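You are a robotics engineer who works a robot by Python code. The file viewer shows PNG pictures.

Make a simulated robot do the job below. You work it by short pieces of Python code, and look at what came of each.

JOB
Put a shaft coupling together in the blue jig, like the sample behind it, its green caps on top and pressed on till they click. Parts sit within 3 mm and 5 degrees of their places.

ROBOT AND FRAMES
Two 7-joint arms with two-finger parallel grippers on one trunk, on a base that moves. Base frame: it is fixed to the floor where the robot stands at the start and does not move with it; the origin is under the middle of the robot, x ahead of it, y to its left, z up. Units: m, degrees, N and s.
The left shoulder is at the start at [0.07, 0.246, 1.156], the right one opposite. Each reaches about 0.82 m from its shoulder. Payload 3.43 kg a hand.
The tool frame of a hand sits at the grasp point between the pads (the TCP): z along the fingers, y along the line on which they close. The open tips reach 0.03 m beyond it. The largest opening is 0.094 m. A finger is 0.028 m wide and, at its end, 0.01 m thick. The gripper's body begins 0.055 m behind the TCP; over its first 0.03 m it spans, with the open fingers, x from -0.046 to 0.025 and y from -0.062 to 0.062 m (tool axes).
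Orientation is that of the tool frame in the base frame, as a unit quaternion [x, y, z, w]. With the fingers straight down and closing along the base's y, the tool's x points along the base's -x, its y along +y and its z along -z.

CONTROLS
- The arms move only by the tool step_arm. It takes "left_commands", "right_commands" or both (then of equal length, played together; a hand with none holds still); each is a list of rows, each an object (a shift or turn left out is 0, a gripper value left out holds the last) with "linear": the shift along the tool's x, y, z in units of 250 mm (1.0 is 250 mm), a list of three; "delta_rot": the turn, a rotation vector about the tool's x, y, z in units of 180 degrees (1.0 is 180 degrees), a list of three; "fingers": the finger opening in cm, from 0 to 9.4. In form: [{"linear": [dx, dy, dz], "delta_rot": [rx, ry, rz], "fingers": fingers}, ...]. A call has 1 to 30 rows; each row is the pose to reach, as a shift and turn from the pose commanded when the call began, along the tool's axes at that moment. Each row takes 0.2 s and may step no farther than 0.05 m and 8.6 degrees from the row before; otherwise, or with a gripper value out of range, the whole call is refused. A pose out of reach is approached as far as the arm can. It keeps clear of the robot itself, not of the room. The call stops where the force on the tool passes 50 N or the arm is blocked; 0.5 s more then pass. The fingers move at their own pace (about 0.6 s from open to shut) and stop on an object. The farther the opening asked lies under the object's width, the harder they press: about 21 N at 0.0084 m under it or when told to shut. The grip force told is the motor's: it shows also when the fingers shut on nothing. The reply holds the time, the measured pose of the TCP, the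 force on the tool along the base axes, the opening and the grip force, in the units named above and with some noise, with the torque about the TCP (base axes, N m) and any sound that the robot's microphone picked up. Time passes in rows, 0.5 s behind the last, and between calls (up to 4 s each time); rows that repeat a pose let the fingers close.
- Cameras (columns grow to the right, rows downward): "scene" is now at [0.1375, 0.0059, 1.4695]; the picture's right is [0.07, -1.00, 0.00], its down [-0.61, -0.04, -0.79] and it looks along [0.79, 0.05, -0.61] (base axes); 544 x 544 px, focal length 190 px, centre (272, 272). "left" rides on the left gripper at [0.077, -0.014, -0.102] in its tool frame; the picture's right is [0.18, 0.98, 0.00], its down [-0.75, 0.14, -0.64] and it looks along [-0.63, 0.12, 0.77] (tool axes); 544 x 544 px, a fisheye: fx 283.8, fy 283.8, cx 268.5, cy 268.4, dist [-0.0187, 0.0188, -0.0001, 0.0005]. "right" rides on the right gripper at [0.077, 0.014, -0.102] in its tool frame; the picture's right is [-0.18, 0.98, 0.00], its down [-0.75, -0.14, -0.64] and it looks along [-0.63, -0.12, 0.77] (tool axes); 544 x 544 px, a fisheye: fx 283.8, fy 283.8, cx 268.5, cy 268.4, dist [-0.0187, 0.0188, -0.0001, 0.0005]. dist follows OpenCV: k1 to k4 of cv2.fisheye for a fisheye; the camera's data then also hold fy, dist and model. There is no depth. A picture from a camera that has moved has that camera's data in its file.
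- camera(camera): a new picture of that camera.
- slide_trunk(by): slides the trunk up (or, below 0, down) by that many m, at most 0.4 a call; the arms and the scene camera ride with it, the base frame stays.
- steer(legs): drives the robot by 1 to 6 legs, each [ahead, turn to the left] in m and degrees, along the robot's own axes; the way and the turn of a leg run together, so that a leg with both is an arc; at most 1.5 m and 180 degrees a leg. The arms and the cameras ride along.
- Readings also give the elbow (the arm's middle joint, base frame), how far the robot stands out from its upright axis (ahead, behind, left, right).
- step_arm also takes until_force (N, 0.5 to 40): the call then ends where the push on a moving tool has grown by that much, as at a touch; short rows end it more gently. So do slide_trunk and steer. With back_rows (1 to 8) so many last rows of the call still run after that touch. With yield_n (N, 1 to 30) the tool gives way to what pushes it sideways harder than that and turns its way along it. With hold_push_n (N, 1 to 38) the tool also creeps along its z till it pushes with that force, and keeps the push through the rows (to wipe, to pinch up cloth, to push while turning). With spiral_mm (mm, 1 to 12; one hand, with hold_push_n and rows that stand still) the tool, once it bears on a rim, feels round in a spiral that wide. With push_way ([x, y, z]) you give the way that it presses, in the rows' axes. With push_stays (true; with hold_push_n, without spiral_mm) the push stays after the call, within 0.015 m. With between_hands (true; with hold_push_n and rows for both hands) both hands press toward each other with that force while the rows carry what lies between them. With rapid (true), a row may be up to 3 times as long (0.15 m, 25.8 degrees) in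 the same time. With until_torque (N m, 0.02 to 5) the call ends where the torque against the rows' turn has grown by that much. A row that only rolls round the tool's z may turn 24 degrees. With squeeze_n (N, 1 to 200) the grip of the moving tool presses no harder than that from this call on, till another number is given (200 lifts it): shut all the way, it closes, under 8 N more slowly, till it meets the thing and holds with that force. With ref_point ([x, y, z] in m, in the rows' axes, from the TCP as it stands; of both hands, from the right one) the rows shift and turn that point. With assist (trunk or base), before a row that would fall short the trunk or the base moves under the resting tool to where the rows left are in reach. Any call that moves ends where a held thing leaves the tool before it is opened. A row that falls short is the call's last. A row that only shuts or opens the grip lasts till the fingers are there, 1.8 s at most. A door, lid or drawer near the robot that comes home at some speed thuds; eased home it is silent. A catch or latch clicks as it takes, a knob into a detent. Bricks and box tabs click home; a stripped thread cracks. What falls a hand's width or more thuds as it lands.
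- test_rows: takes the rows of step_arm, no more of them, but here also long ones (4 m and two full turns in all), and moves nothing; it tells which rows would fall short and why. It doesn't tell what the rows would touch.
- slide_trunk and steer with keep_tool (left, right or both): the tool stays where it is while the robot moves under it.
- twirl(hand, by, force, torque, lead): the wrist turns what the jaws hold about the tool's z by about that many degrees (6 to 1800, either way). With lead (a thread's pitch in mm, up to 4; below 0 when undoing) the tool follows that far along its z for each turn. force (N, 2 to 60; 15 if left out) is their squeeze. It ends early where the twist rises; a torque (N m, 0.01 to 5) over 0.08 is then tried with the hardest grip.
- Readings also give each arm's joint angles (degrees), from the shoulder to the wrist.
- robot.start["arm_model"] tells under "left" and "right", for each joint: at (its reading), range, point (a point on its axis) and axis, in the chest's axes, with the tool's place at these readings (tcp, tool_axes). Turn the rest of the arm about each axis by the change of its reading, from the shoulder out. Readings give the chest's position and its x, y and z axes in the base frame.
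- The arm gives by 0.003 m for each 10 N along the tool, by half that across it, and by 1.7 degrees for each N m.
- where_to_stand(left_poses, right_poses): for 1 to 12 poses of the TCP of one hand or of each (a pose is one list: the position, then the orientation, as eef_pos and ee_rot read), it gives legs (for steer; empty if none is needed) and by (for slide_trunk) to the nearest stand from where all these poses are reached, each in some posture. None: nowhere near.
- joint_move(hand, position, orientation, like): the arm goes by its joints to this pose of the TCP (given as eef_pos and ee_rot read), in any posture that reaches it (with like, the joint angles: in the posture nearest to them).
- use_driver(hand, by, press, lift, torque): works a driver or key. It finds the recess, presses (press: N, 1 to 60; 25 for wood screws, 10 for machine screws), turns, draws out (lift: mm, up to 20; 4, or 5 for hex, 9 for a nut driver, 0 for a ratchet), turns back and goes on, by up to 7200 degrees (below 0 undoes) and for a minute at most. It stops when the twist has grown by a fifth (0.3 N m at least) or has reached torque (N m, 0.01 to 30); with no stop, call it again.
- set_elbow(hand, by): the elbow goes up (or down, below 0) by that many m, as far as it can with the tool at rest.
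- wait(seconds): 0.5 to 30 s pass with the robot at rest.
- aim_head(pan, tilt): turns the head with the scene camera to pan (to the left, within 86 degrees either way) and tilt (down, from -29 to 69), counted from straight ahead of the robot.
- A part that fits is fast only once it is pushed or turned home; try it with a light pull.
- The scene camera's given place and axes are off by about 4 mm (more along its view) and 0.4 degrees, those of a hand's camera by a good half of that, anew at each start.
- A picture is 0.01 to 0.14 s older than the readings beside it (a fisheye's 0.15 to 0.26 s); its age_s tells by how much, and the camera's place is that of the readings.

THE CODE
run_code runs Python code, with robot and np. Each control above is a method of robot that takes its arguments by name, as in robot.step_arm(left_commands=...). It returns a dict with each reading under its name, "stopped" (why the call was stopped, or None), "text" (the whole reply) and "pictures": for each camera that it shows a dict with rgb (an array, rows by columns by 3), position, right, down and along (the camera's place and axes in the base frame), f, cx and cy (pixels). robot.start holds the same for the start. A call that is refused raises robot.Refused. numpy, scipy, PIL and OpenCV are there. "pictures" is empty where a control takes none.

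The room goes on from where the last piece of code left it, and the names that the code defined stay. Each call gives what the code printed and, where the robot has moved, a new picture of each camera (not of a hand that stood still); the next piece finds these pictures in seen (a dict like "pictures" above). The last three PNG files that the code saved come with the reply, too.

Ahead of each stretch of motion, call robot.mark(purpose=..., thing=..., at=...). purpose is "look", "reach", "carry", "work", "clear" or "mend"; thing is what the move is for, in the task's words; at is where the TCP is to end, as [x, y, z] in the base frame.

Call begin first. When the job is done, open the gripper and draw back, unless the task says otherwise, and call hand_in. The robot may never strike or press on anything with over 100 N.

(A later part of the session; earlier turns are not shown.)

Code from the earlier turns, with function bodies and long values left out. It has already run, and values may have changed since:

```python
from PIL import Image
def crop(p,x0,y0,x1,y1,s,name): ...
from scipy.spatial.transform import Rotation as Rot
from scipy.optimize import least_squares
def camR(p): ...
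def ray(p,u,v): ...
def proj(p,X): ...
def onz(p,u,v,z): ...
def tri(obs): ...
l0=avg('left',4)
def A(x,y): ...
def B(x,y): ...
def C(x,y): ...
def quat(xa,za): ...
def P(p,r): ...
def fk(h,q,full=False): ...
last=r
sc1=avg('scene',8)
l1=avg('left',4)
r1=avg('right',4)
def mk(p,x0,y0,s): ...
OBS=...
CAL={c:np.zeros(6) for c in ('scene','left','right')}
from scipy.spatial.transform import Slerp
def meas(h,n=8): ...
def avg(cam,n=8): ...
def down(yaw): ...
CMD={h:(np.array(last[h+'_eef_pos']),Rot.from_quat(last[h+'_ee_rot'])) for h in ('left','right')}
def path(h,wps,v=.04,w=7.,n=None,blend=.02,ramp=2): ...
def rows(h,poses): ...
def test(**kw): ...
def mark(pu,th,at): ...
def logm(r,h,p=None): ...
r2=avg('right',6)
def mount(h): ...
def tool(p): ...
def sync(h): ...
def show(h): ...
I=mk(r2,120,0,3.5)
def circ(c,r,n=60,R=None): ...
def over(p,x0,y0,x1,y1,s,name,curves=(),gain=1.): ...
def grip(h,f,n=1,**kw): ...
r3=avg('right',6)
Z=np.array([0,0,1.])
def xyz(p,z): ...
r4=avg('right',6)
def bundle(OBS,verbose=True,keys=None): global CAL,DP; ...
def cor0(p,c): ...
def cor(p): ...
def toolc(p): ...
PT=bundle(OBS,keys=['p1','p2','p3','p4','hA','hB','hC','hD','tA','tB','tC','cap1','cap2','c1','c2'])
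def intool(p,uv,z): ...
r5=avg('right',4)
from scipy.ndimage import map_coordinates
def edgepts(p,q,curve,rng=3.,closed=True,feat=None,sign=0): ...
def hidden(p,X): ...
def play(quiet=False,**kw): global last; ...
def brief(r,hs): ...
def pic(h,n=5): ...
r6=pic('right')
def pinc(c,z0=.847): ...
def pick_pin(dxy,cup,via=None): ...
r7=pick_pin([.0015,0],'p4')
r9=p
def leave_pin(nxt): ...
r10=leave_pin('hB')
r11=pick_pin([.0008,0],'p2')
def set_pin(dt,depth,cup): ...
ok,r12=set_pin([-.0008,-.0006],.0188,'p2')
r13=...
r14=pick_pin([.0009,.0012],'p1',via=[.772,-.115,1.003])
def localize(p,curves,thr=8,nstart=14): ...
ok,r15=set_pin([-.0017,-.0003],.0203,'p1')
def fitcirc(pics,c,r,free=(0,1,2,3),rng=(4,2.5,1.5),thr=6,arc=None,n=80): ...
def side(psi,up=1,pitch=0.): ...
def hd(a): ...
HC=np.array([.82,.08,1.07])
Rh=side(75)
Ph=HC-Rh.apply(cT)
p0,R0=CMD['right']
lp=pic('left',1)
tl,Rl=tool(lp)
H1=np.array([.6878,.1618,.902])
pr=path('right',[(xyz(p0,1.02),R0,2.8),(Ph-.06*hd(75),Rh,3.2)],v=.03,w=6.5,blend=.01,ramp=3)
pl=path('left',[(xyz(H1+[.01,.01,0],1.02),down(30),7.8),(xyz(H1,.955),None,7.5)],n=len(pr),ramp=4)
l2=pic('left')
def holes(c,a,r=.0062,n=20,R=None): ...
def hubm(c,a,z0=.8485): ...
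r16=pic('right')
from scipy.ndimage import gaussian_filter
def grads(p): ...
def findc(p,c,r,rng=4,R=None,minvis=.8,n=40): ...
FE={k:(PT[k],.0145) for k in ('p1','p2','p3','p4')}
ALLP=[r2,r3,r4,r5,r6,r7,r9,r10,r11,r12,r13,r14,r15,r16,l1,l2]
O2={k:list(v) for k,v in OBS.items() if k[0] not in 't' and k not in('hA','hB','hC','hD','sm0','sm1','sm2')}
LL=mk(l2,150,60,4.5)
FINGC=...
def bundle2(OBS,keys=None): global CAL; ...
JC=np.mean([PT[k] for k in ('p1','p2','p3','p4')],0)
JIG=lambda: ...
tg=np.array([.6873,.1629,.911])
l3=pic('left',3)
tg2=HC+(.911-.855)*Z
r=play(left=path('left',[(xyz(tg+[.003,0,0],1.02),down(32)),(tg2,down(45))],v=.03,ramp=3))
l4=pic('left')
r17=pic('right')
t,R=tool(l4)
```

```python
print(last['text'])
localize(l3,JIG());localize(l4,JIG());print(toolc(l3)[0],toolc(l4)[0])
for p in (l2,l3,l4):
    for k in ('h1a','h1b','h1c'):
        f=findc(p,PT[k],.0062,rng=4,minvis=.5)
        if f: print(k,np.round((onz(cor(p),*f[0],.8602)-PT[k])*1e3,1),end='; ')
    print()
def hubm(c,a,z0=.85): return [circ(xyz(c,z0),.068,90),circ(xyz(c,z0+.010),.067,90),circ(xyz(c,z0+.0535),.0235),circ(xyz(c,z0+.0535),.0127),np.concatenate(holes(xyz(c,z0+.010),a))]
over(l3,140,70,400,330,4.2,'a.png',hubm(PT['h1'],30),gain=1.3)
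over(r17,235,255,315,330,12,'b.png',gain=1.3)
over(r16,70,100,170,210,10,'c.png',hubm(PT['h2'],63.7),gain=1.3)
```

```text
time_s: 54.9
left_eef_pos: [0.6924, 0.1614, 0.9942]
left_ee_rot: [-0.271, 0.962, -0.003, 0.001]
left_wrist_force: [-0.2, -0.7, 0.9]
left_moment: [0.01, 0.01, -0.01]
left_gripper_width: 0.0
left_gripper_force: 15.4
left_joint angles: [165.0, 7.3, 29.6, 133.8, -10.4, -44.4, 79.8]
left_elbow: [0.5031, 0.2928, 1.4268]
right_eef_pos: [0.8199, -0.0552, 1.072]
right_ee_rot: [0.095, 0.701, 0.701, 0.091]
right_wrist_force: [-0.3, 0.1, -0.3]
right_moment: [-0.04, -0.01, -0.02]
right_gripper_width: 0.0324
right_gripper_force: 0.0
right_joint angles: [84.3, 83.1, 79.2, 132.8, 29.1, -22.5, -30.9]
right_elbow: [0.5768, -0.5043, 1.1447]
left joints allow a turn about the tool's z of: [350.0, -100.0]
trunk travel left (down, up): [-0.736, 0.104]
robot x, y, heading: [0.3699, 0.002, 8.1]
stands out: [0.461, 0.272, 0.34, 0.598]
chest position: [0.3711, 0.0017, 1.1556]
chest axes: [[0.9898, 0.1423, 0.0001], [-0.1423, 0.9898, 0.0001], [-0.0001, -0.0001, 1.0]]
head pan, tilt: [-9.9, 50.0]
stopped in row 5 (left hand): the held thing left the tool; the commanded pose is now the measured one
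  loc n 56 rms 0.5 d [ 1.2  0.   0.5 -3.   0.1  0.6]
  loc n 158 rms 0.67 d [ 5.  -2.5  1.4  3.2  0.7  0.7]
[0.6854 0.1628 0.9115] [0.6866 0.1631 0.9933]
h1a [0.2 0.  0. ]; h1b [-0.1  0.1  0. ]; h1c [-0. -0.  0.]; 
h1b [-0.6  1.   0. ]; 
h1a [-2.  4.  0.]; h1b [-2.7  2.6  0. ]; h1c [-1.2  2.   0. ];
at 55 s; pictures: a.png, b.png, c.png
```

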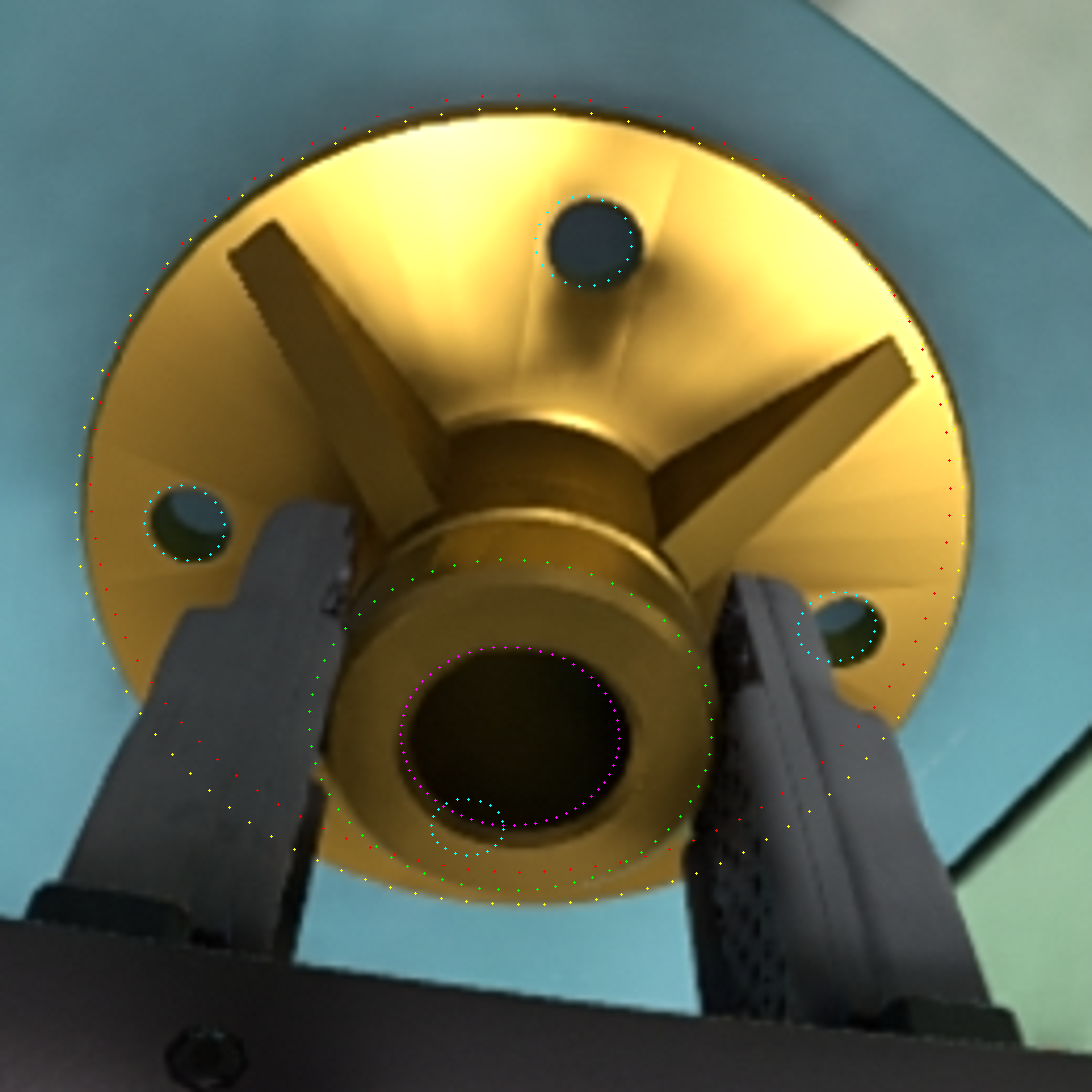

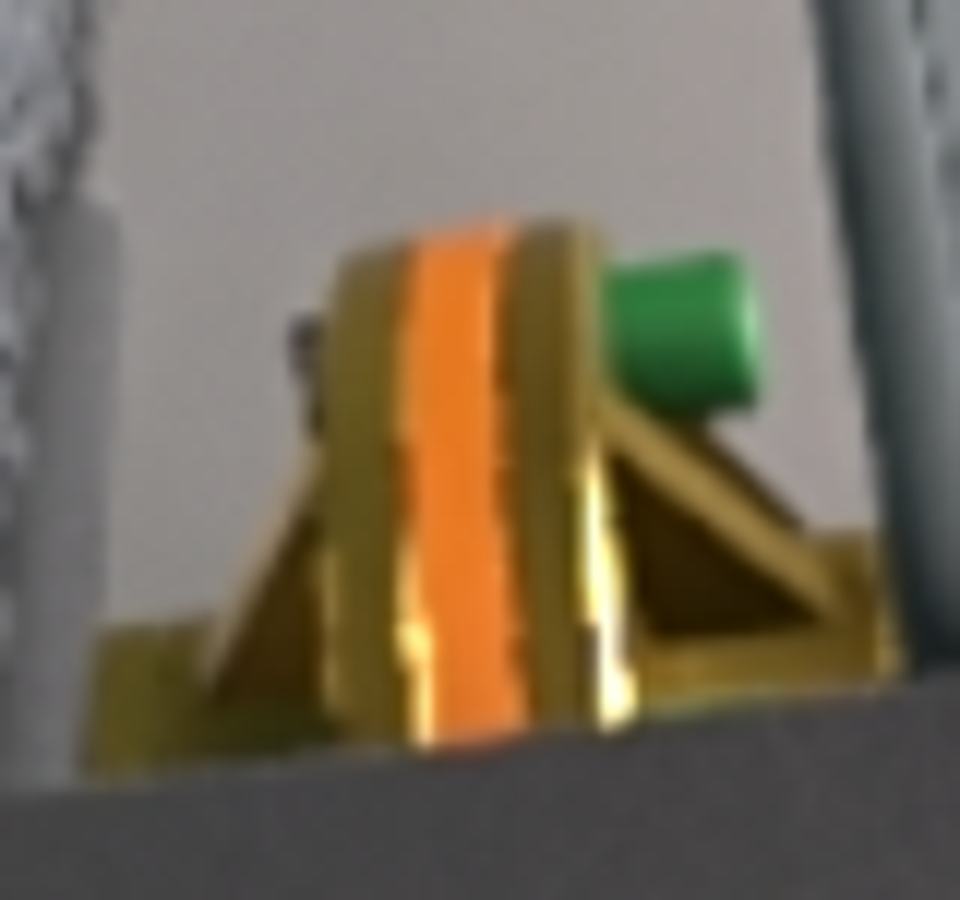

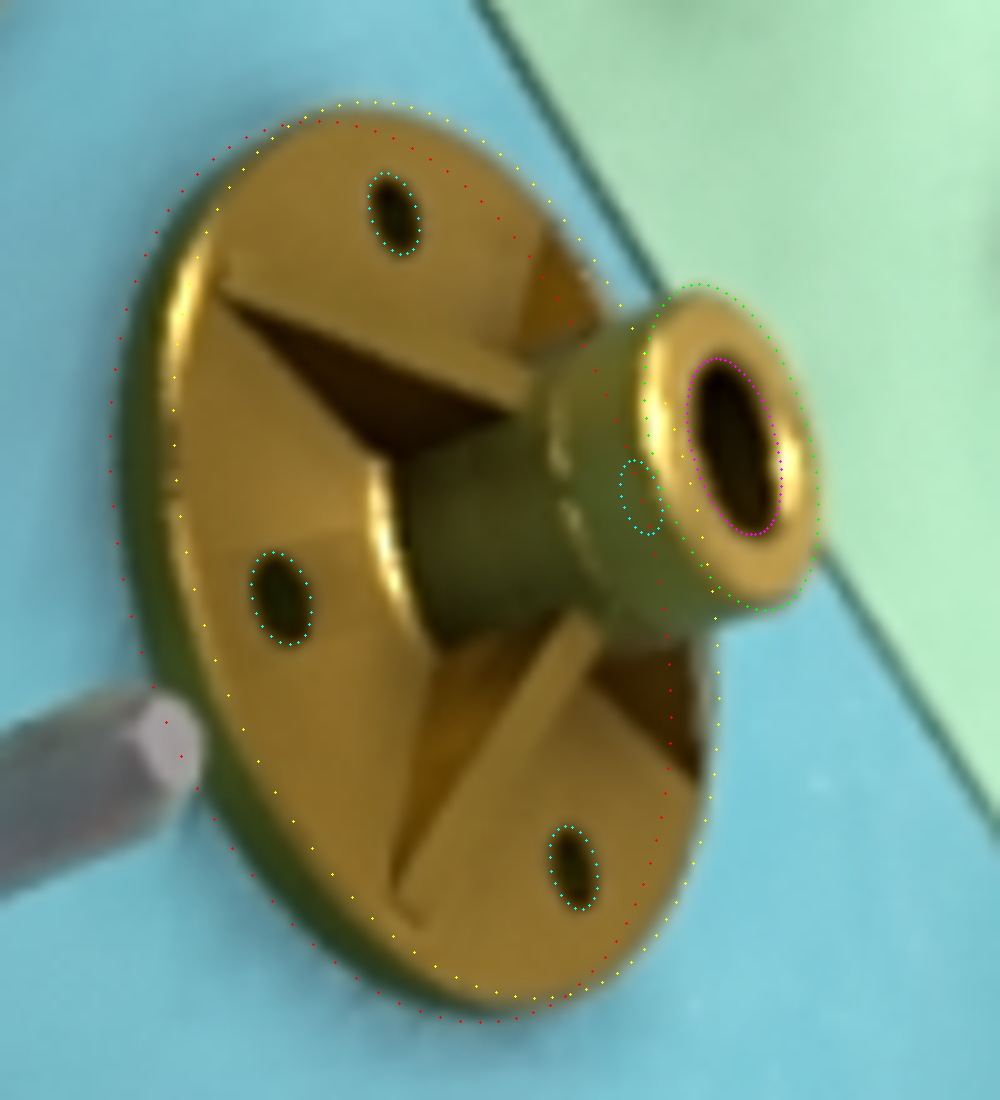

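```python
a=np.concatenate([np.array(p['rgb'])[20:130,0:100] for p in (r16,r17)],1)
Image.fromarray(np.clip(a*1.4,0,255).astype(np.uint8)).resize((1200,660),Image.BICUBIC).save('a.png')
l4['d']=np.zeros(6)
for k,rr in (('h1a',.0062),('h1b',.0062),('h1c',.0062),('h2b',.0062),('w2',.0064),('w3',.0064),('p4',.0145),('p1',.0145),('cap4',.0095)):
    f=findc(l4,PT[k],rr,rng=6,minvis=.5)
    if f: print(k,np.round((onz(cor(l4),*f[0],PT[k][2])-PT[k])*1e3,1),end='; ')
```

```text
h1a [3.3 2.6 0. ]; h1b [2.2 0.3 0. ]; h1c [ 4.6 -0.6  0. ]; h2b [7.6 1.  0. ]; w2 [ 3.3 -3.6  0. ]; w3 [ 7.8 -3.3  0. ]; p4 [ 7.2 -4.7  0. ]; p1 [ 4.  -7.1  0. ]; cap4 [-9.2  1.9  0. ];
at 55 s; pictures: a.png
```

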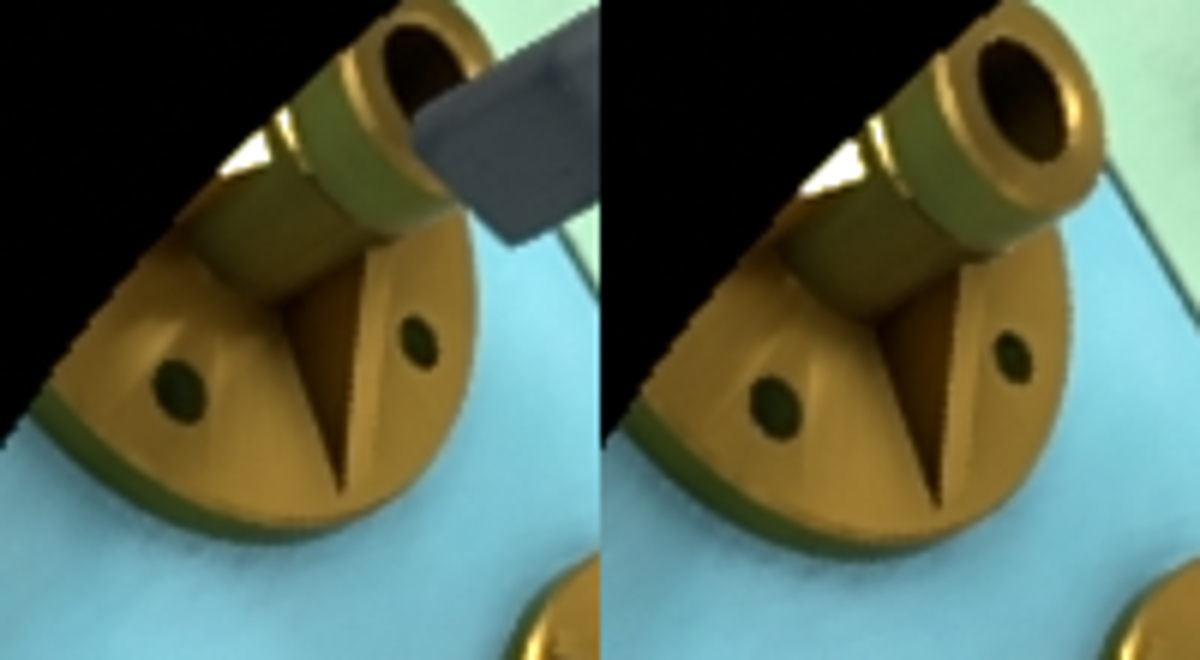

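```python
l5=pic('left',4);localize(l5,JIG());print(l5['position']-l4['position'],toolc(l5)[0])
hs=[]
for k in ('h1a','h1b','h1c'):
    f=findc(l5,PT[k],.0062,rng=6,minvis=.5);hs.append(onz(cor(l5),*f[0],.8602));print(k,np.round((hs[-1]-PT[k])*1e3,1))
r17['d']=r16['d']
for a,b in (((179,391),(176,408)),((420,341),(414,358))):
    print(onz(cor(r16),b[0]/6-.5,20+b[1]/6-.5,.86)-onz(cor(r16),a[0]/6-.5,20+a[1]/6-.5,.86))
for k in ('h2a','h2b','w3'): print(k,findc(r17,PT[k],.0062,rng=5)[1])
print(CMD['left'][0])
```

```text
loc n 157 rms 0.67 d [ 5.  -2.4  1.4  3.3  0.6  0.7]
[0. 0. 0.] [0.6866 0.1632 0.9932]
h1a [-2.   4.1  0. ]
h1b [-2.8  2.7  0. ]
h1c [-1.2  2.   0. ]
[ 0.0023 -0.0028  0.    ]
[ 0.0024 -0.0045  0.    ]
h2a [-1.5  1.6]
h2b [-1.5  1.6]
w3 [-1.5  2.2]
[0.6912 0.1619 0.9953]
at 55 s; pictures: none, as the robot has not moved
```

```python
mark('mend','brass hub',[.686,.165,.909])
r=play(left=path('left',[([.686,.165,.955],down(30),7.5)],n=4))
l6=pic('left',4);t,R=localize(l6,JIG());print(t)
hs=[]
for k in ('h1a','h1b','h1c'):
    f=findc(l6,PT[k],.0062,rng=6,minvis=.5);hs.append(onz(cor(l6),*f[0],.8602));print(k,np.round((hs[-1]-PT[k])*1e3,1))
c=(hs[0]+hs[2])/2;ang=np.degrees(np.arctan2(*(hs[0]-hs[2])[1::-1]))-90;print(c,ang)
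assert np.linalg.norm((c-PT['h1'])[:2])<.007
CMD['left']=(t,CMD['left'][1])
tg=xyz(c,.909);Rl=down(ang)
r=play(left=path('left',[(tg,Rl,6.4)],v=.02)+[(tg,Rl,0.)]*2)
for dz in (.002,.004,.006):
    r=play(left=[(tg+dz*Z,Rl,0.)]*3)
l7=pic('left',4)
over(l7,140,70,400,330,4.2,'a.png',hubm(c,ang),gain=1.3)
```

```text
t 56.1 ["left joints allow a turn about the tool's z of: [310.0, -130.0]"]
  left [0.6876, 0.1657, 0.9537] cmd [0.686 0.165 0.955] roterr [-0.1 -0.4  0.1] F [-0.3, 0.0, 0.1] M [-0.03, 0.02, -0.01] w 0.0755 0.1 q [159.7, 3.1, 27.5, 135.2, -15.3, -34.5, 77.1] el [0.5283, 0.2734, 1.4175] chest 1.1556
  loc n 100 rms 0.41 d [ 0.5  0.9 -0.2  0.   3.5 -1.4]
[0.688  0.165  0.9545]
h1a [ 1.8 -0.2  0. ]
h1b [1.6 0.  0. ]
h1c [ 1.5 -0.2  0. ]
[0.6889 0.1628 0.8602] 29.76559521845573
t 58.6 ['left_mean force: [-0.04, 2.1, 3.73]', 'right_mean force: [0.05, 0.09, -0.06]', "left joints allow a turn about the tool's z of: [310.0, -90.0]"]
  left [0.6888, 0.1621, 0.9097] cmd [0.6889 0.1628 0.909 ] roterr [ 0.1 -0.2  0. ] F [0.4, 2.5, 3.9] M [0.34, 0.1, 0.01] w 0.047 21.1 q [152.7, -3.4, 26.1, 133.7, -18.4, -25.2, 76.0] el [0.5637, 0.2465, 1.3985] chest 1.1556
t 59.3 ['left_mean force: [0.26, 2.09, -1.94]', 'right_mean force: [0.19, 0.3, 0.05]', "left joints allow a turn about the tool's z of: [310.0, -100.0]"]
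  left [0.6888, 0.1621, 0.9097] cmd [0.6889 0.1628 0.911 ] roterr [ 0.  -0.1  0. ] F [0.1, 2.2, -1.9] M [0.23, 0.06, 0.01] w 0.047 20.8 q [152.7, -3.4, 26.1, 133.8, -18.3, -25.3, 76.0] el [0.5641, 0.2483, 1.3999] chest 1.1555
t 60.0 ['left_mean force: [-0.04, 1.61, -8.52]', 'right_mean force: [-0.19, -0.29, 0.11]', "left joints allow a turn about the tool's z of: [310.0, -100.0]"]
  left [0.6888, 0.1621, 0.9098] cmd [0.6889 0.1628 0.913 ] roterr [ 0.  -0.1 -0.1] F [-0.5, 1.7, -9.7] M [0.25, 0.11, -0.01] w 0.047 20.8 q [152.7, -3.3, 26.2, 133.7, -18.3, -25.5, 75.9] el [0.5641, 0.2483, 1.3999] chest 1.1564
t 60.7 ['left_mean force: [-1.22, 1.12, -11.28]', 'right_mean force: [-0.3, -0.1, 0.3]', "left joints allow a turn about the tool's z of: [310.0, -100.0]"]
  left [0.6885, 0.1617, 0.912] cmd [0.6889 0.1628 0.915 ] roterr [-0.3  0.2  0. ] F [-0.8, 1.0, -12.0] M [0.21, 0.18, 0.0] w 0.0466 21.2 q [152.8, -3.0, 26.2, 133.8, -18.1, -25.8, 75.9] el [0.5647, 0.2494, 1.4018] chest 1.1565
at 61 s; pictures: scene, left, a.png
```

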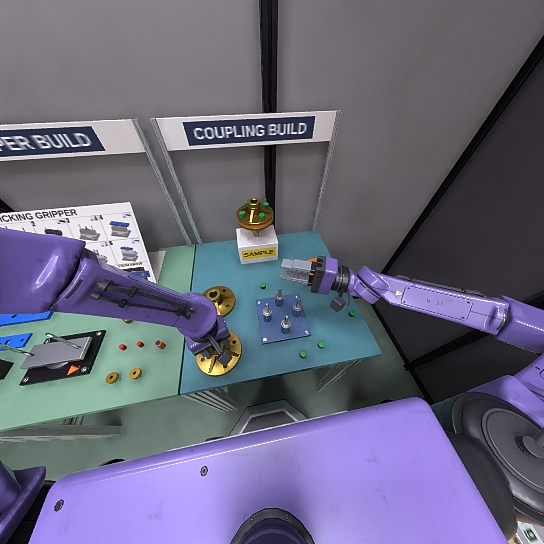

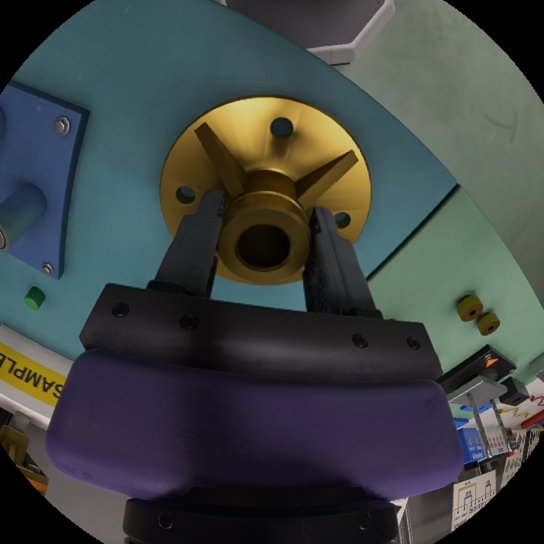

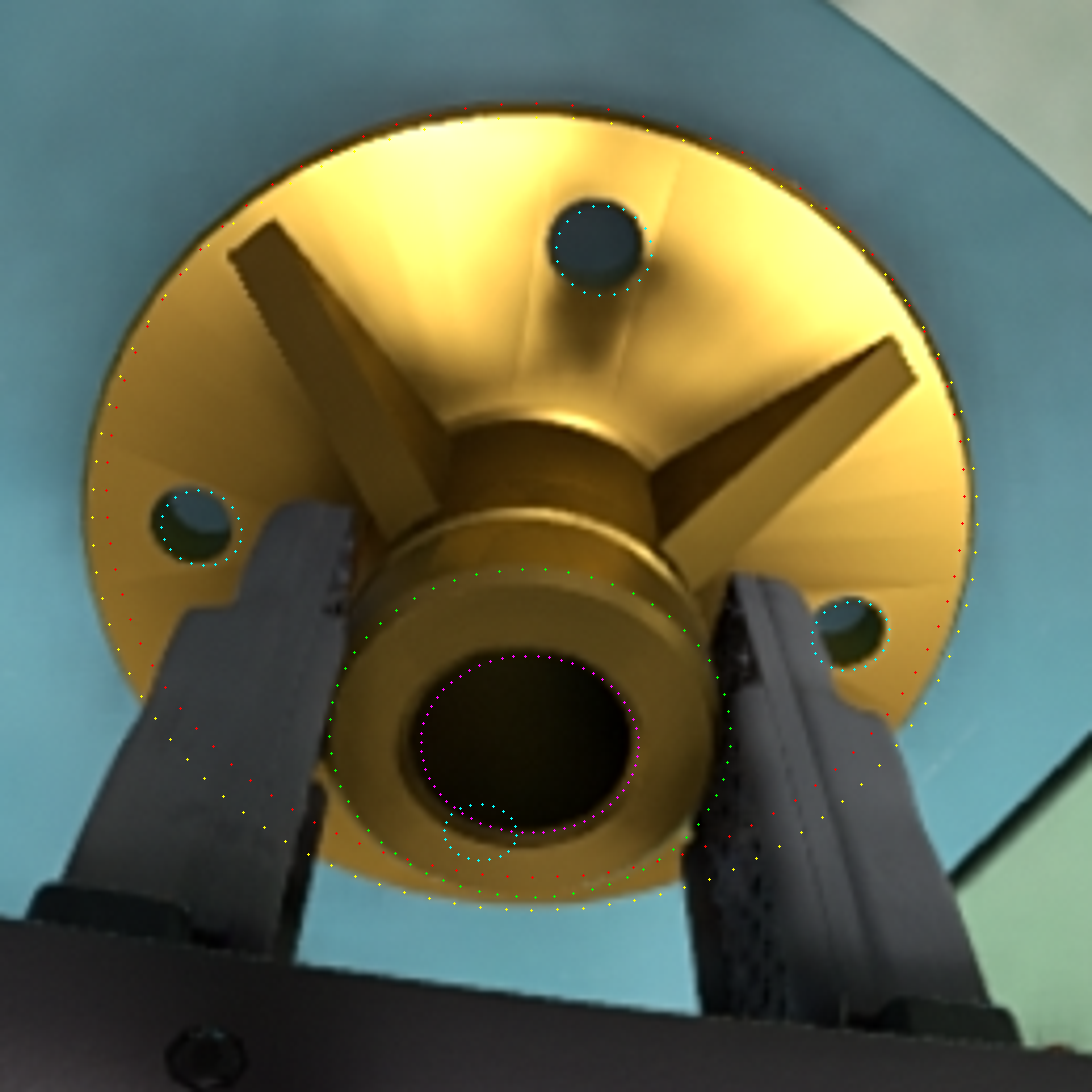

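```python
ra=pic('right',3)
r=play(left=[(tg+.0075*Z,Rl,0.)]+[(tg+.009*Z,Rl,0.)]*3)
l8=pic('left',4);rb=pic('right',3)
a=np.concatenate([np.array(p['rgb'])[90:290,200:340] for p in (l7,l8)],1)
Image.fromarray(np.clip(a*1.4,0,255).astype(np.uint8)).resize((1120,800),Image.BICUBIC).save('a.png')
a=np.concatenate([np.array(p['rgb'])[20:130,0:100] for p in (ra,rb)],1)
Image.fromarray(np.clip(a*1.4,0,255).astype(np.uint8)).resize((1200,660),Image.BICUBIC).save('b.png')
```

```text
t 61.6 ['left_mean force: [0.0, -0.7, -10.78]', 'right_mean force: [0.09, -0.34, -0.26]', "left joints allow a turn about the tool's z of: [310.0, -100.0]"]
  left [0.6884, 0.1625, 0.9146] cmd [0.6889 0.1628 0.918 ] roterr [-0.1  0.1  0. ] F [-0.8, -0.2, -10.3] M [0.2, 0.15, 0.02] w 0.0467 20.8 q [153.4, -2.5, 26.3, 133.8, -17.8, -26.4, 75.8] el [0.5617, 0.2536, 1.4013] chest 1.1565
at 62 s; pictures: scene, left, a.png, b.png
```

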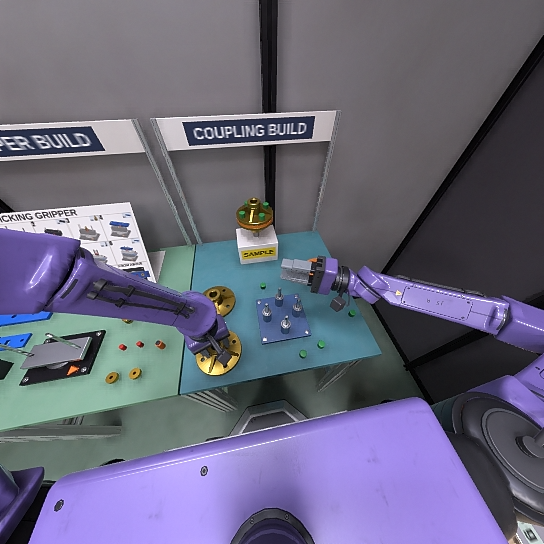

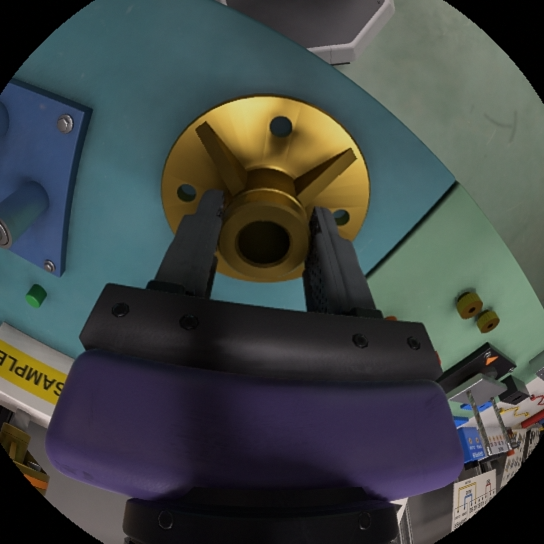

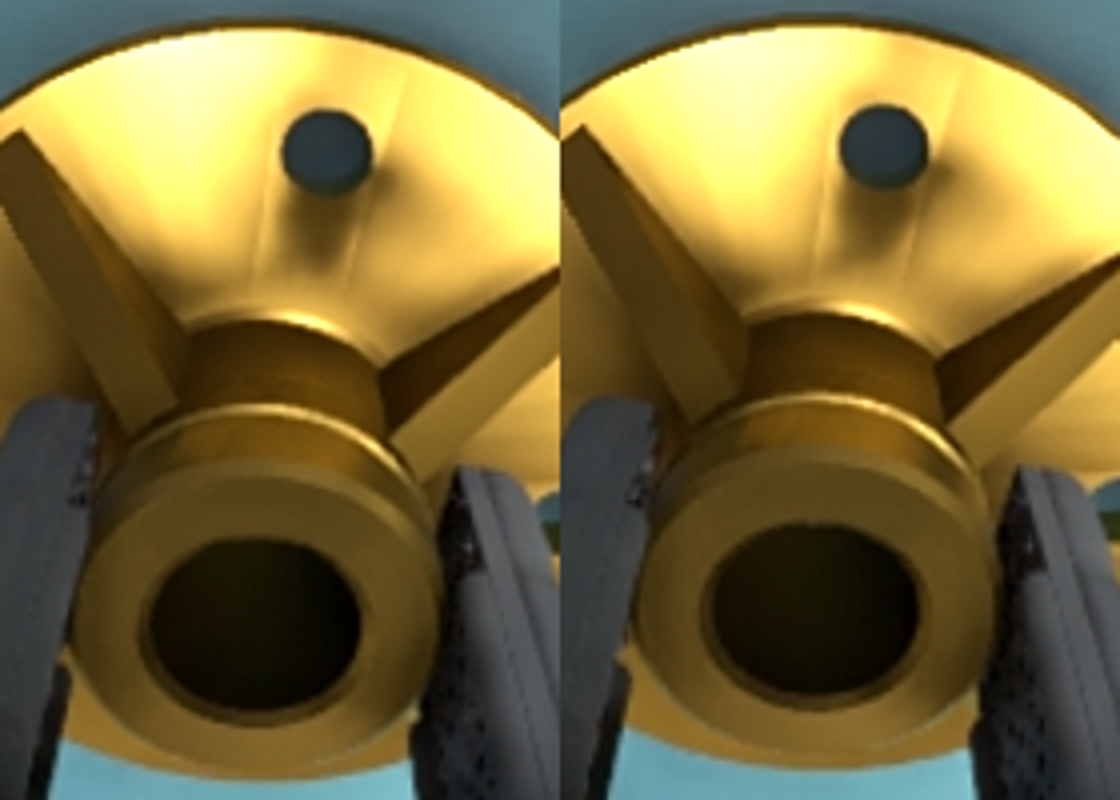

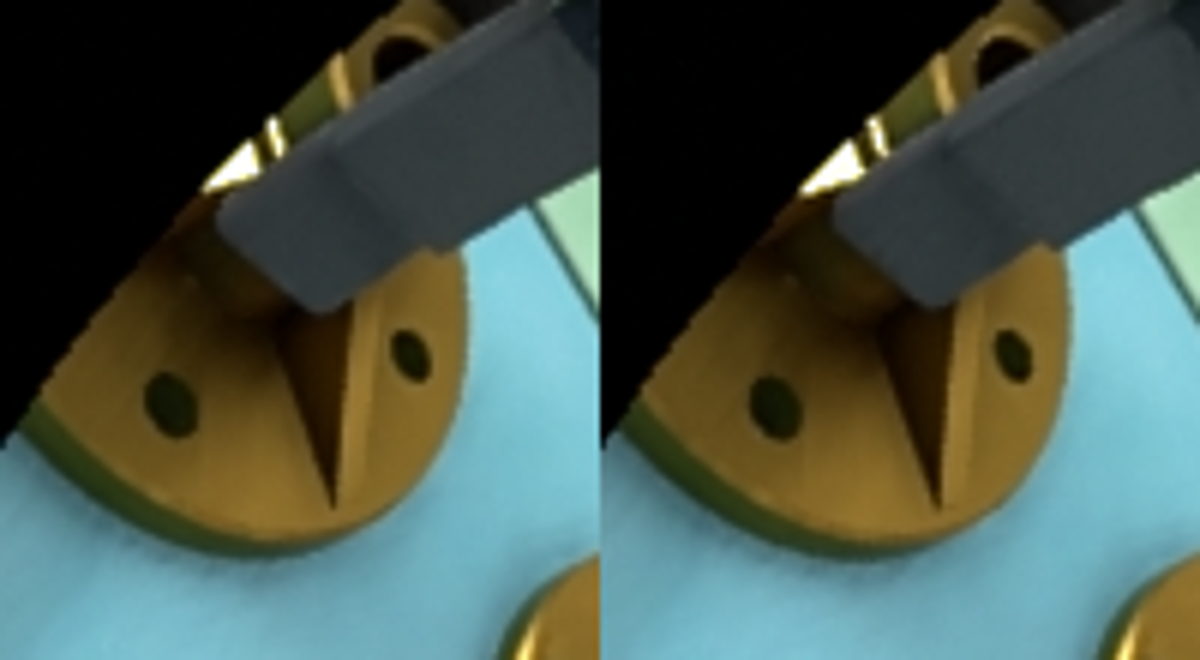

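```python
Q=mk(r9,370,0,7);N_=mk(r15,380,30,4)
def tc(obs): return tri([(cor(p),u,v) for p,u,v in obs])
for nm,o in dict(ribend_a=[Q(178,141),LL(322,221),N_(316,237)],ribend_b=[Q(157,206),LL(281,249),N_(303,270)],ribtop_a=[Q(637,311),LL(463,461),N_(524,356)],ribtop_b=[Q(612,385),LL(419,487),N_(511,387)]).items():
    X,e=tc(o);d=X-PT['h1'];print(nm,'along',(d@hd(255)).round(4),'lat',(d@hd(345)).round(4),'z',X[2].round(4),e)
H2=np.array([.8624,.1976,.85])
def prof(c): return [circ(xyz(c,.8602),.0215),circ(xyz(c,.8885),.0235),circ(xyz(c,.902),.0235),circ(xyz(c,.9036),.022)]
over(r9,420,20,530,120,9,'a.png',prof(PT['h1']),gain=1.8)
for nm,o in dict(orange=[(l1,314,46.5),(l0,298,245),(r1,527,124)],red1=[(l1,355.5,69),(l0,332,249),(r1,540,131)],blk1=[(l1,306,130),(sc1,137,302.5)],blk2=[(l1,350,141),(sc1,156,300)],blk1b=[(l1,301,117),(l0,295,284),(sc1,166,312)],brass=[(l1,381,142),(sc1,122,314)],yel=[(l1,363,14),(l0,334,209)]).items():
    if nm=='blk1': o=[(l1,306,130),(sc1,156,300)]
    if nm=='blk2': o=[(l1,350,141),(sc1,137,302.5)]
    print(nm,tc(o))
sc2=pic('scene',6);t,R=CMD['right']
def ring(z,r): return circ(t+R.apply([0,0,z]),r,40,R)
over(sc2,270,235,430,335,7,'b.png',[ring(-.11,.04),ring(-.15,.05),ring(-.19,.05),circ(t+R.apply([0,0,-.19]),.05,40)])
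over(sc2,130,265,260,385,8,'c.png')
```

```text
ribend_a along 0.0623 lat -0.0041 z 0.8604 [array([0.1, 0.3]), array([-0.1, -0.2]), array([ 0. , -0.1])]
ribend_b along 0.0626 lat 0.0036 z 0.8608 [array([-0.,  0.]), array([ 0. , -0.1]), array([0., 0.])]
ribtop_a along 0.0226 lat -0.0036 z 0.8845 [array([0.2, 0.7]), array([-0.1, -0.4]), array([ 0.2, -0.4])]
ribtop_b along 0.0227 lat 0.004 z 0.8844 [array([ 0.3, -0.4]), array([0. , 0.1]), array([-0.3,  0.2])]
orange (array([0.7095, 0.3402, 0.8811]), [array([ 0.8, -1.1]), array([0.2, 0.5]), array([-0.7,  0.4])])
red1 (array([0.7148, 0.4084, 0.8658]), [array([ 0.7, -0.3]), array([-0.3, -0.1]), array([-0.2,  0.3])])
blk1 (array([0.8227, 0.3632, 0.9324]), [array([-0.8,  0.4]), array([-0.4,  0.2])])
blk2 (array([0.815 , 0.4207, 0.9316]), [array([-1.7,  0.4]), array([-0.8,  0.4])])
blk1b (array([0.8182, 0.3621, 0.8611]), [array([-1. ,  0.7]), array([-0.6, -0.3]), array([-0.8,  0.3])])
brass (array([0.8   , 0.4818, 0.8897]), [array([ 0.1, -0. ]), array([ 0.1, -0. ])])
yel (array([0.6325, 0.3856, 0.8667]), [array([0.1, 0. ]), array([-0.1, -0. ])])
at 62 s; pictures: a.png, b.png, c.png
```

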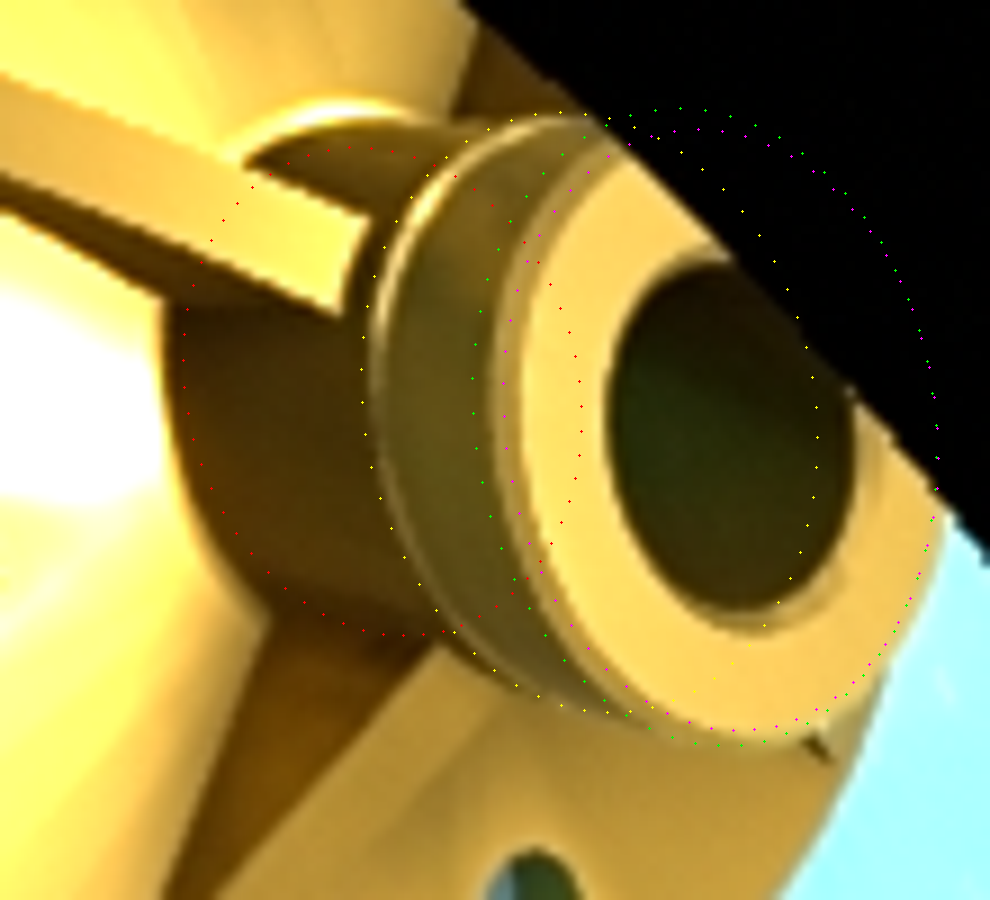

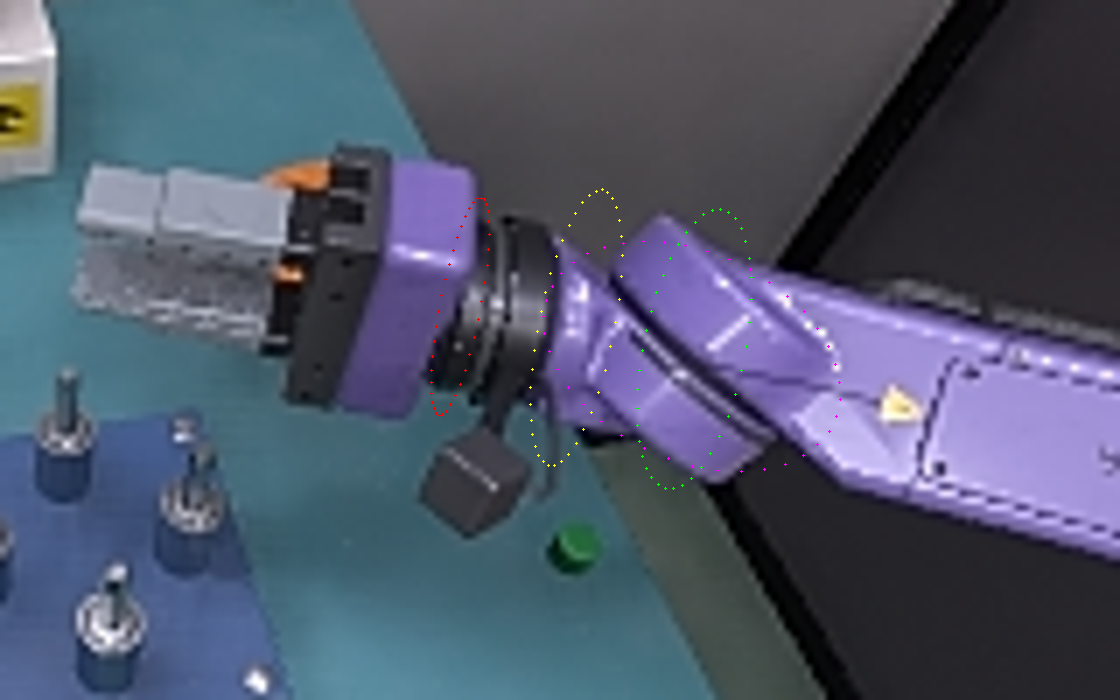

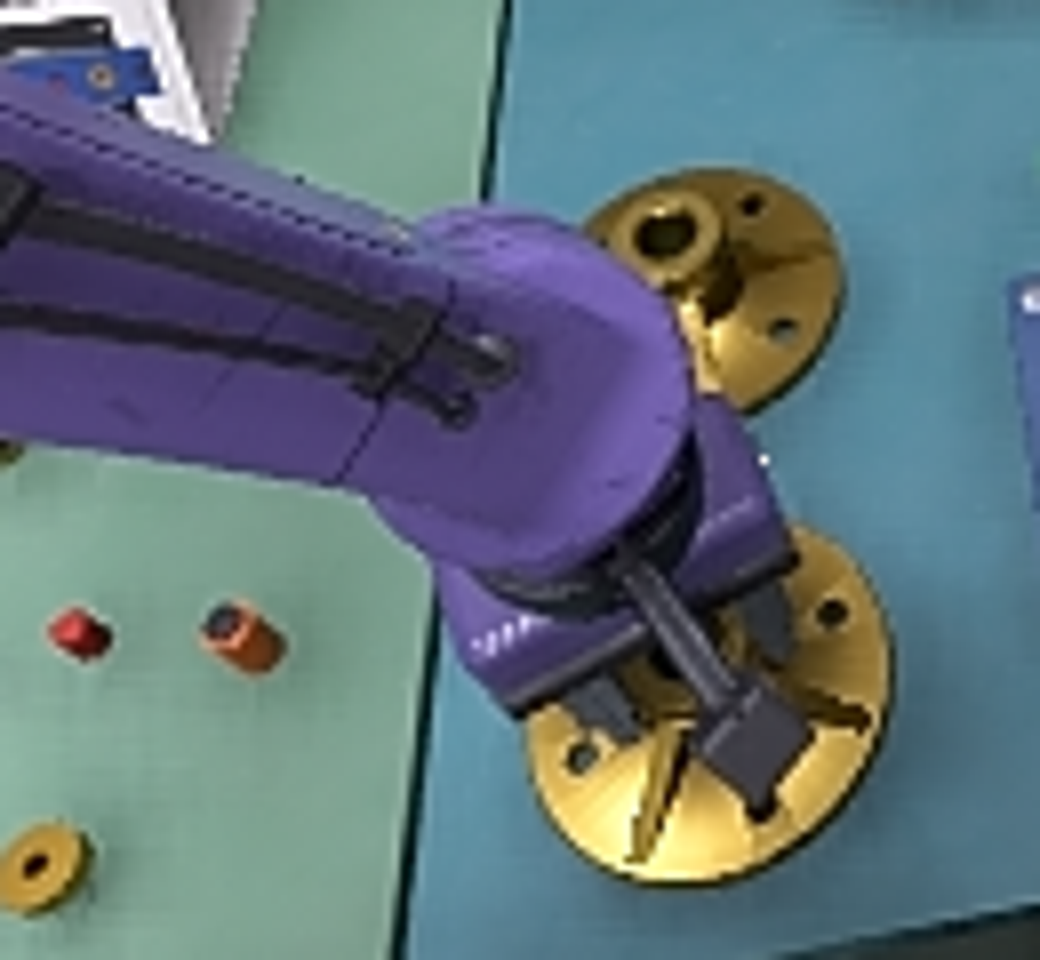

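```python
AL=15.
def ribpose(c,beta,back=0.,dr=0.,zf=.8602,al=None):
    a=np.radians(AL if al is None else al);e=hd(beta);z=-np.cos(a)*Z-np.sin(a)*e;R=quat(np.cos(a)*e-np.sin(a)*Z,z)
    tip=xyz(c,zf+.0012+.014*np.sin(a))+e*(.0245+dr+.014*np.cos(a))
    return tip-(.03+back)*z,R
def rimpose(c,line,h,z,roll=0.,pitch=0.,back=0.,tip=.0515,off=.0195):
    # roll 0: cameras toward line+90; roll 180: toward line-90, by way of cameras up
    e=hd(line if h=='left' else line+180);x=np.cos(np.radians(roll))*hd(line+90)+np.sin(np.radians(roll))*Z
    R=quat(x,-e);g=xyz(c,z)-off*x+e*.060
    Rp=Rot.from_rotvec(np.cross(e,Z)*np.radians(pitch));R=Rp*R
    return g+e*back+R.apply([0,0,(.060-tip)-.03]),R
def both(f): return dict(left=[(*x,2.) for x in f('left',0)],right=[(*x,2.) for x in f('right',180)])
def seq(h,o):
    s=[(xyz(CMD[h][0],1.0 if h=='left' else 1.07),CMD[h][1]),ribpose(H2,108.6+o,.06),ribpose(H2,108.6+o),ribpose(H2,108.6+o,dr=-.006),ribpose(H2,108.6+o,dr=-.006,zf=.975),ribpose(JC,90+o,dr=-.006,zf=.975),ribpose(JC,90+o,dr=-.006,zf=.963),ribpose(JC,90+o,.05,zf=.963)]
    s+=[rimpose(JC,90,h,.958,back=.04),rimpose(JC,90,h,.958),rimpose(JC,90,h,1.02)]+[rimpose(JC,90,h,1.02,roll=a) for a in (45,90,135,180)]+[rimpose(JC,70,h,1.0,180),rimpose(JC,53.6,h,.965,180,5),rimpose(JC,53.6,h,.915,180,5)]
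    return s
for AL in (15,20): test(**both(seq))
AL=15
```

```text
left hand would fall short: row 18 (row 18: joint 7 at its end (1 is at the shoulder); short by 0.033 m and 1.0 degrees; another posture of the arm reaches the last pose; with assist the robot looks for a place from which the rows are in reach)
right hand would fall short: row 17, 18 (row 17: joint 4 at its end (1 is at the shoulder); short by 0.017 m and 148.0 degrees; another posture of the arm reaches the last pose; with assist the robot looks for a place from which the rows are in reach)
left hand would fall short: row 18 (row 18: joint 7 at its end (1 is at the shoulder); short by 0.012 m and 1.0 degrees; another posture of the arm reaches the last pose; with assist the robot looks for a place from which the rows are in reach)
right hand would fall short: row 17, 18 (row 17: joint 4 at its end (1 is at the shoulder); short by 0.017 m and 148.0 degrees; another posture of the arm reaches the last pose; with assist the robot looks for a place from which the rows are in reach)
at 62 s; pictures: scene
```

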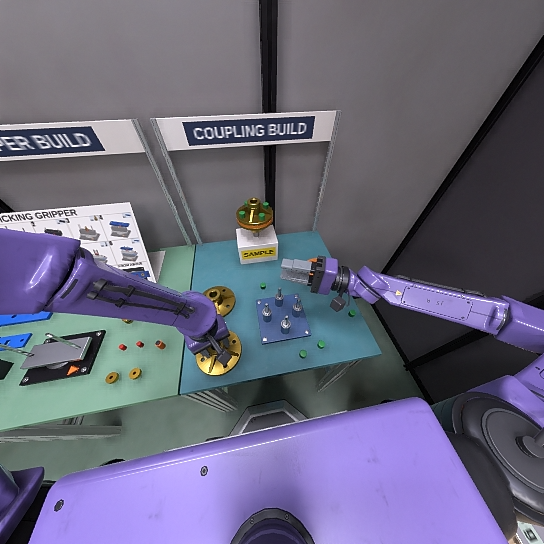

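```python
def emu(pose,turn,dz=0,sh=(0,0,0)):
    b=np.r_[last['robot x, y, heading'][:2],0];Rz=Rot.from_euler('z',-turn,degrees=True)
    return b+Rz.apply(pose[0]-b-np.array(sh))-dz*Z,Rz*pose[1]
for turn,dz in ((-15,0),(-15,.08),(-25,0),(-25,.08),(-35,0)):
    print(turn,dz,end=' ')
    test(**both(lambda h,o:seq(h,o)[:5]+[emu(x,turn,dz) for x in seq(h,o)[5:]]+[emu(rimpose(JC,53.6,h,.915,180,5,back=.03),turn,dz),emu(rimpose(JC,53.6,h,.99,180,5,back=.03),turn,dz)]))
```

```text
-15 0 right hand would fall short: row 20 (row 20: joint 4 at its end (1 is at the shoulder); short by 0.019 m and 0.0 degrees; the last pose is in reach with the trunk moved by 0.05 m; with assist the robot looks for a place from which the rows are in reach)
-15 0.08 right hand would fall short: row 18, 19, 20 (row 18: joint 3, 7 at its end (1 is at the shoulder); short by 0.032 m and 1.0 degrees; another posture of the arm reaches the last pose; with assist the robot looks for a place from which the rows are in reach)
-25 0 every row is in reach
-25 0.08 every row is in reach
-35 0 left hand would fall short: row 15, 16, 17 (row 15: joint 4 at its end (1 is at the shoulder); short by 0.009 m and 180.0 degrees; another posture of the arm reaches the last pose; with assist the robot looks for a place from which the rows are in reach)
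at 62 s; pictures: scene
```

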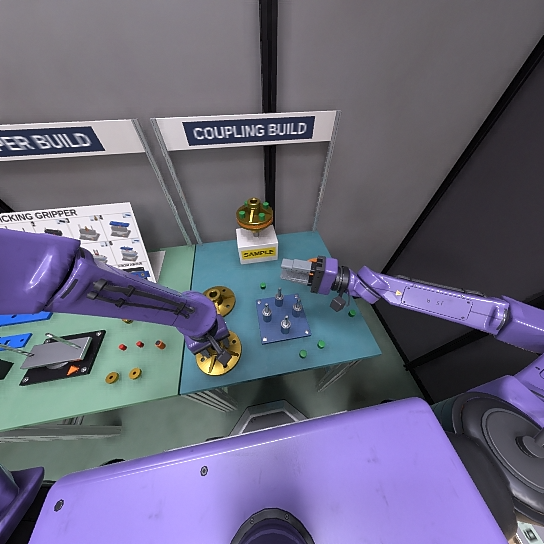

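```python
p0,R0=CMD['left'];mark('clear','brass hub',p0)
play(left=[(p0,R0,6.5)],quiet=True)
PL=ribpose(H2,108.6,.04,dr=.001);PR=ribpose(H2,288.6,.04,dr=.001)
mark('reach','brass hub (ribs, both hands)',ribpose(H2,108.6)[0])
pr=path('right',[(ribpose(H2,288.6,.12)[0]+[0,-.02,0],Slerp([0,1],Rot.concatenate([CMD['right'][1],PR[1]]))(.9),2.2),(*PR,2.0)],v=.03,w=7,ramp=3)
pl=path('left',[(xyz(p0,.985),R0,5.5),(ribpose(H2,108.6,.12)[0]+[-.01,-.01,0],Slerp([0,1],Rot.concatenate([R0,PL[1]]))(.92),2.2),(*PL,2.0)],v=.03,w=7,ramp=3,n=len(pr),blend=.015)
print(len(pr));t=test(left=pl,right=pr)
if 'every' in t:
    r=play(left=pl,right=pr)
    l9=pic('left');r18=pic('right')
    def hubc(c,a,zf=.8602): return holes(xyz(c,zf),a)+[circ(xyz(c,zf+.0434),.013)]
    def ribs(c,a,zf=.8602): return np.concatenate([xyz(c,zf)+np.outer(np.linspace(.0227,.0625,12),hd(b))+np.outer(np.linspace(.0243,.0003,12),Z)+s*.0038*hd(b+90) for b in a+45+90*np.arange(4) for s in (1,-1)])
    for p,nm in ((l9,'a.png'),(r18,'b.png')):
        t,R=localize(p,hubc(H2,63.6));h=p['cam'];print(t,np.round((t-CMD[h][0])*1e3,1),(R*CMD[h][1].inv()).as_rotvec(degrees=True))
        over(p,160,110,380,330,4.5,nm,hubc(H2,63.6)+[ribs(H2,63.6)],gain=1.2)
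```

```text
23
every row is in reach
t 68.2 ["left joints allow a turn about the tool's z of: [160.0, -270.0]", "right joints allow a turn about the tool's z of: [210.0, -160.0]"]
  left [0.8423, 0.2503, 0.9329] cmd [0.8442 0.2518 0.9326] roterr [-0.4 -0.2  0. ] F [-0.6, -0.6, 0.3] M [0.01, 0.02, 0.01] w 0.0219 0.0 q [126.1, 41.4, 38.5, 105.8, -42.1, -55.9, -25.2] el [0.576, 0.4589, 1.2735] chest 1.1569
  right [0.8793, 0.1441, 0.9325] cmd [0.8806 0.1434 0.9326] roterr [ 0.1  0.2 -0.1] F [0.1, 0.0, -0.2] M [0.03, -0.02, 0.0] w 0.0203 0.1 q [105.4, 4.9, 61.9, 73.8, -36.0, -69.0, -25.6] el [0.7559, -0.1916, 1.219] chest 1.1569
  loc n 63 rms 0.33 d [-1.8 -0.8 -0.2  0.  -0.4 -1. ]
[0.8413 0.2488 0.9325] [-2.9 -3.  -0.2] [-0.4767 -0.0353 -0.0965]
  loc n 58 rms 0.33 d [ 2.9 -0.9  0.6  0.   0.4  4.6]
[0.8774 0.1442 0.9323] [-3.2  0.8 -0.3] [ 0.1348  0.5289 -0.2103]
at 68 s; pictures: scene, right, left, a.png, b.png
```

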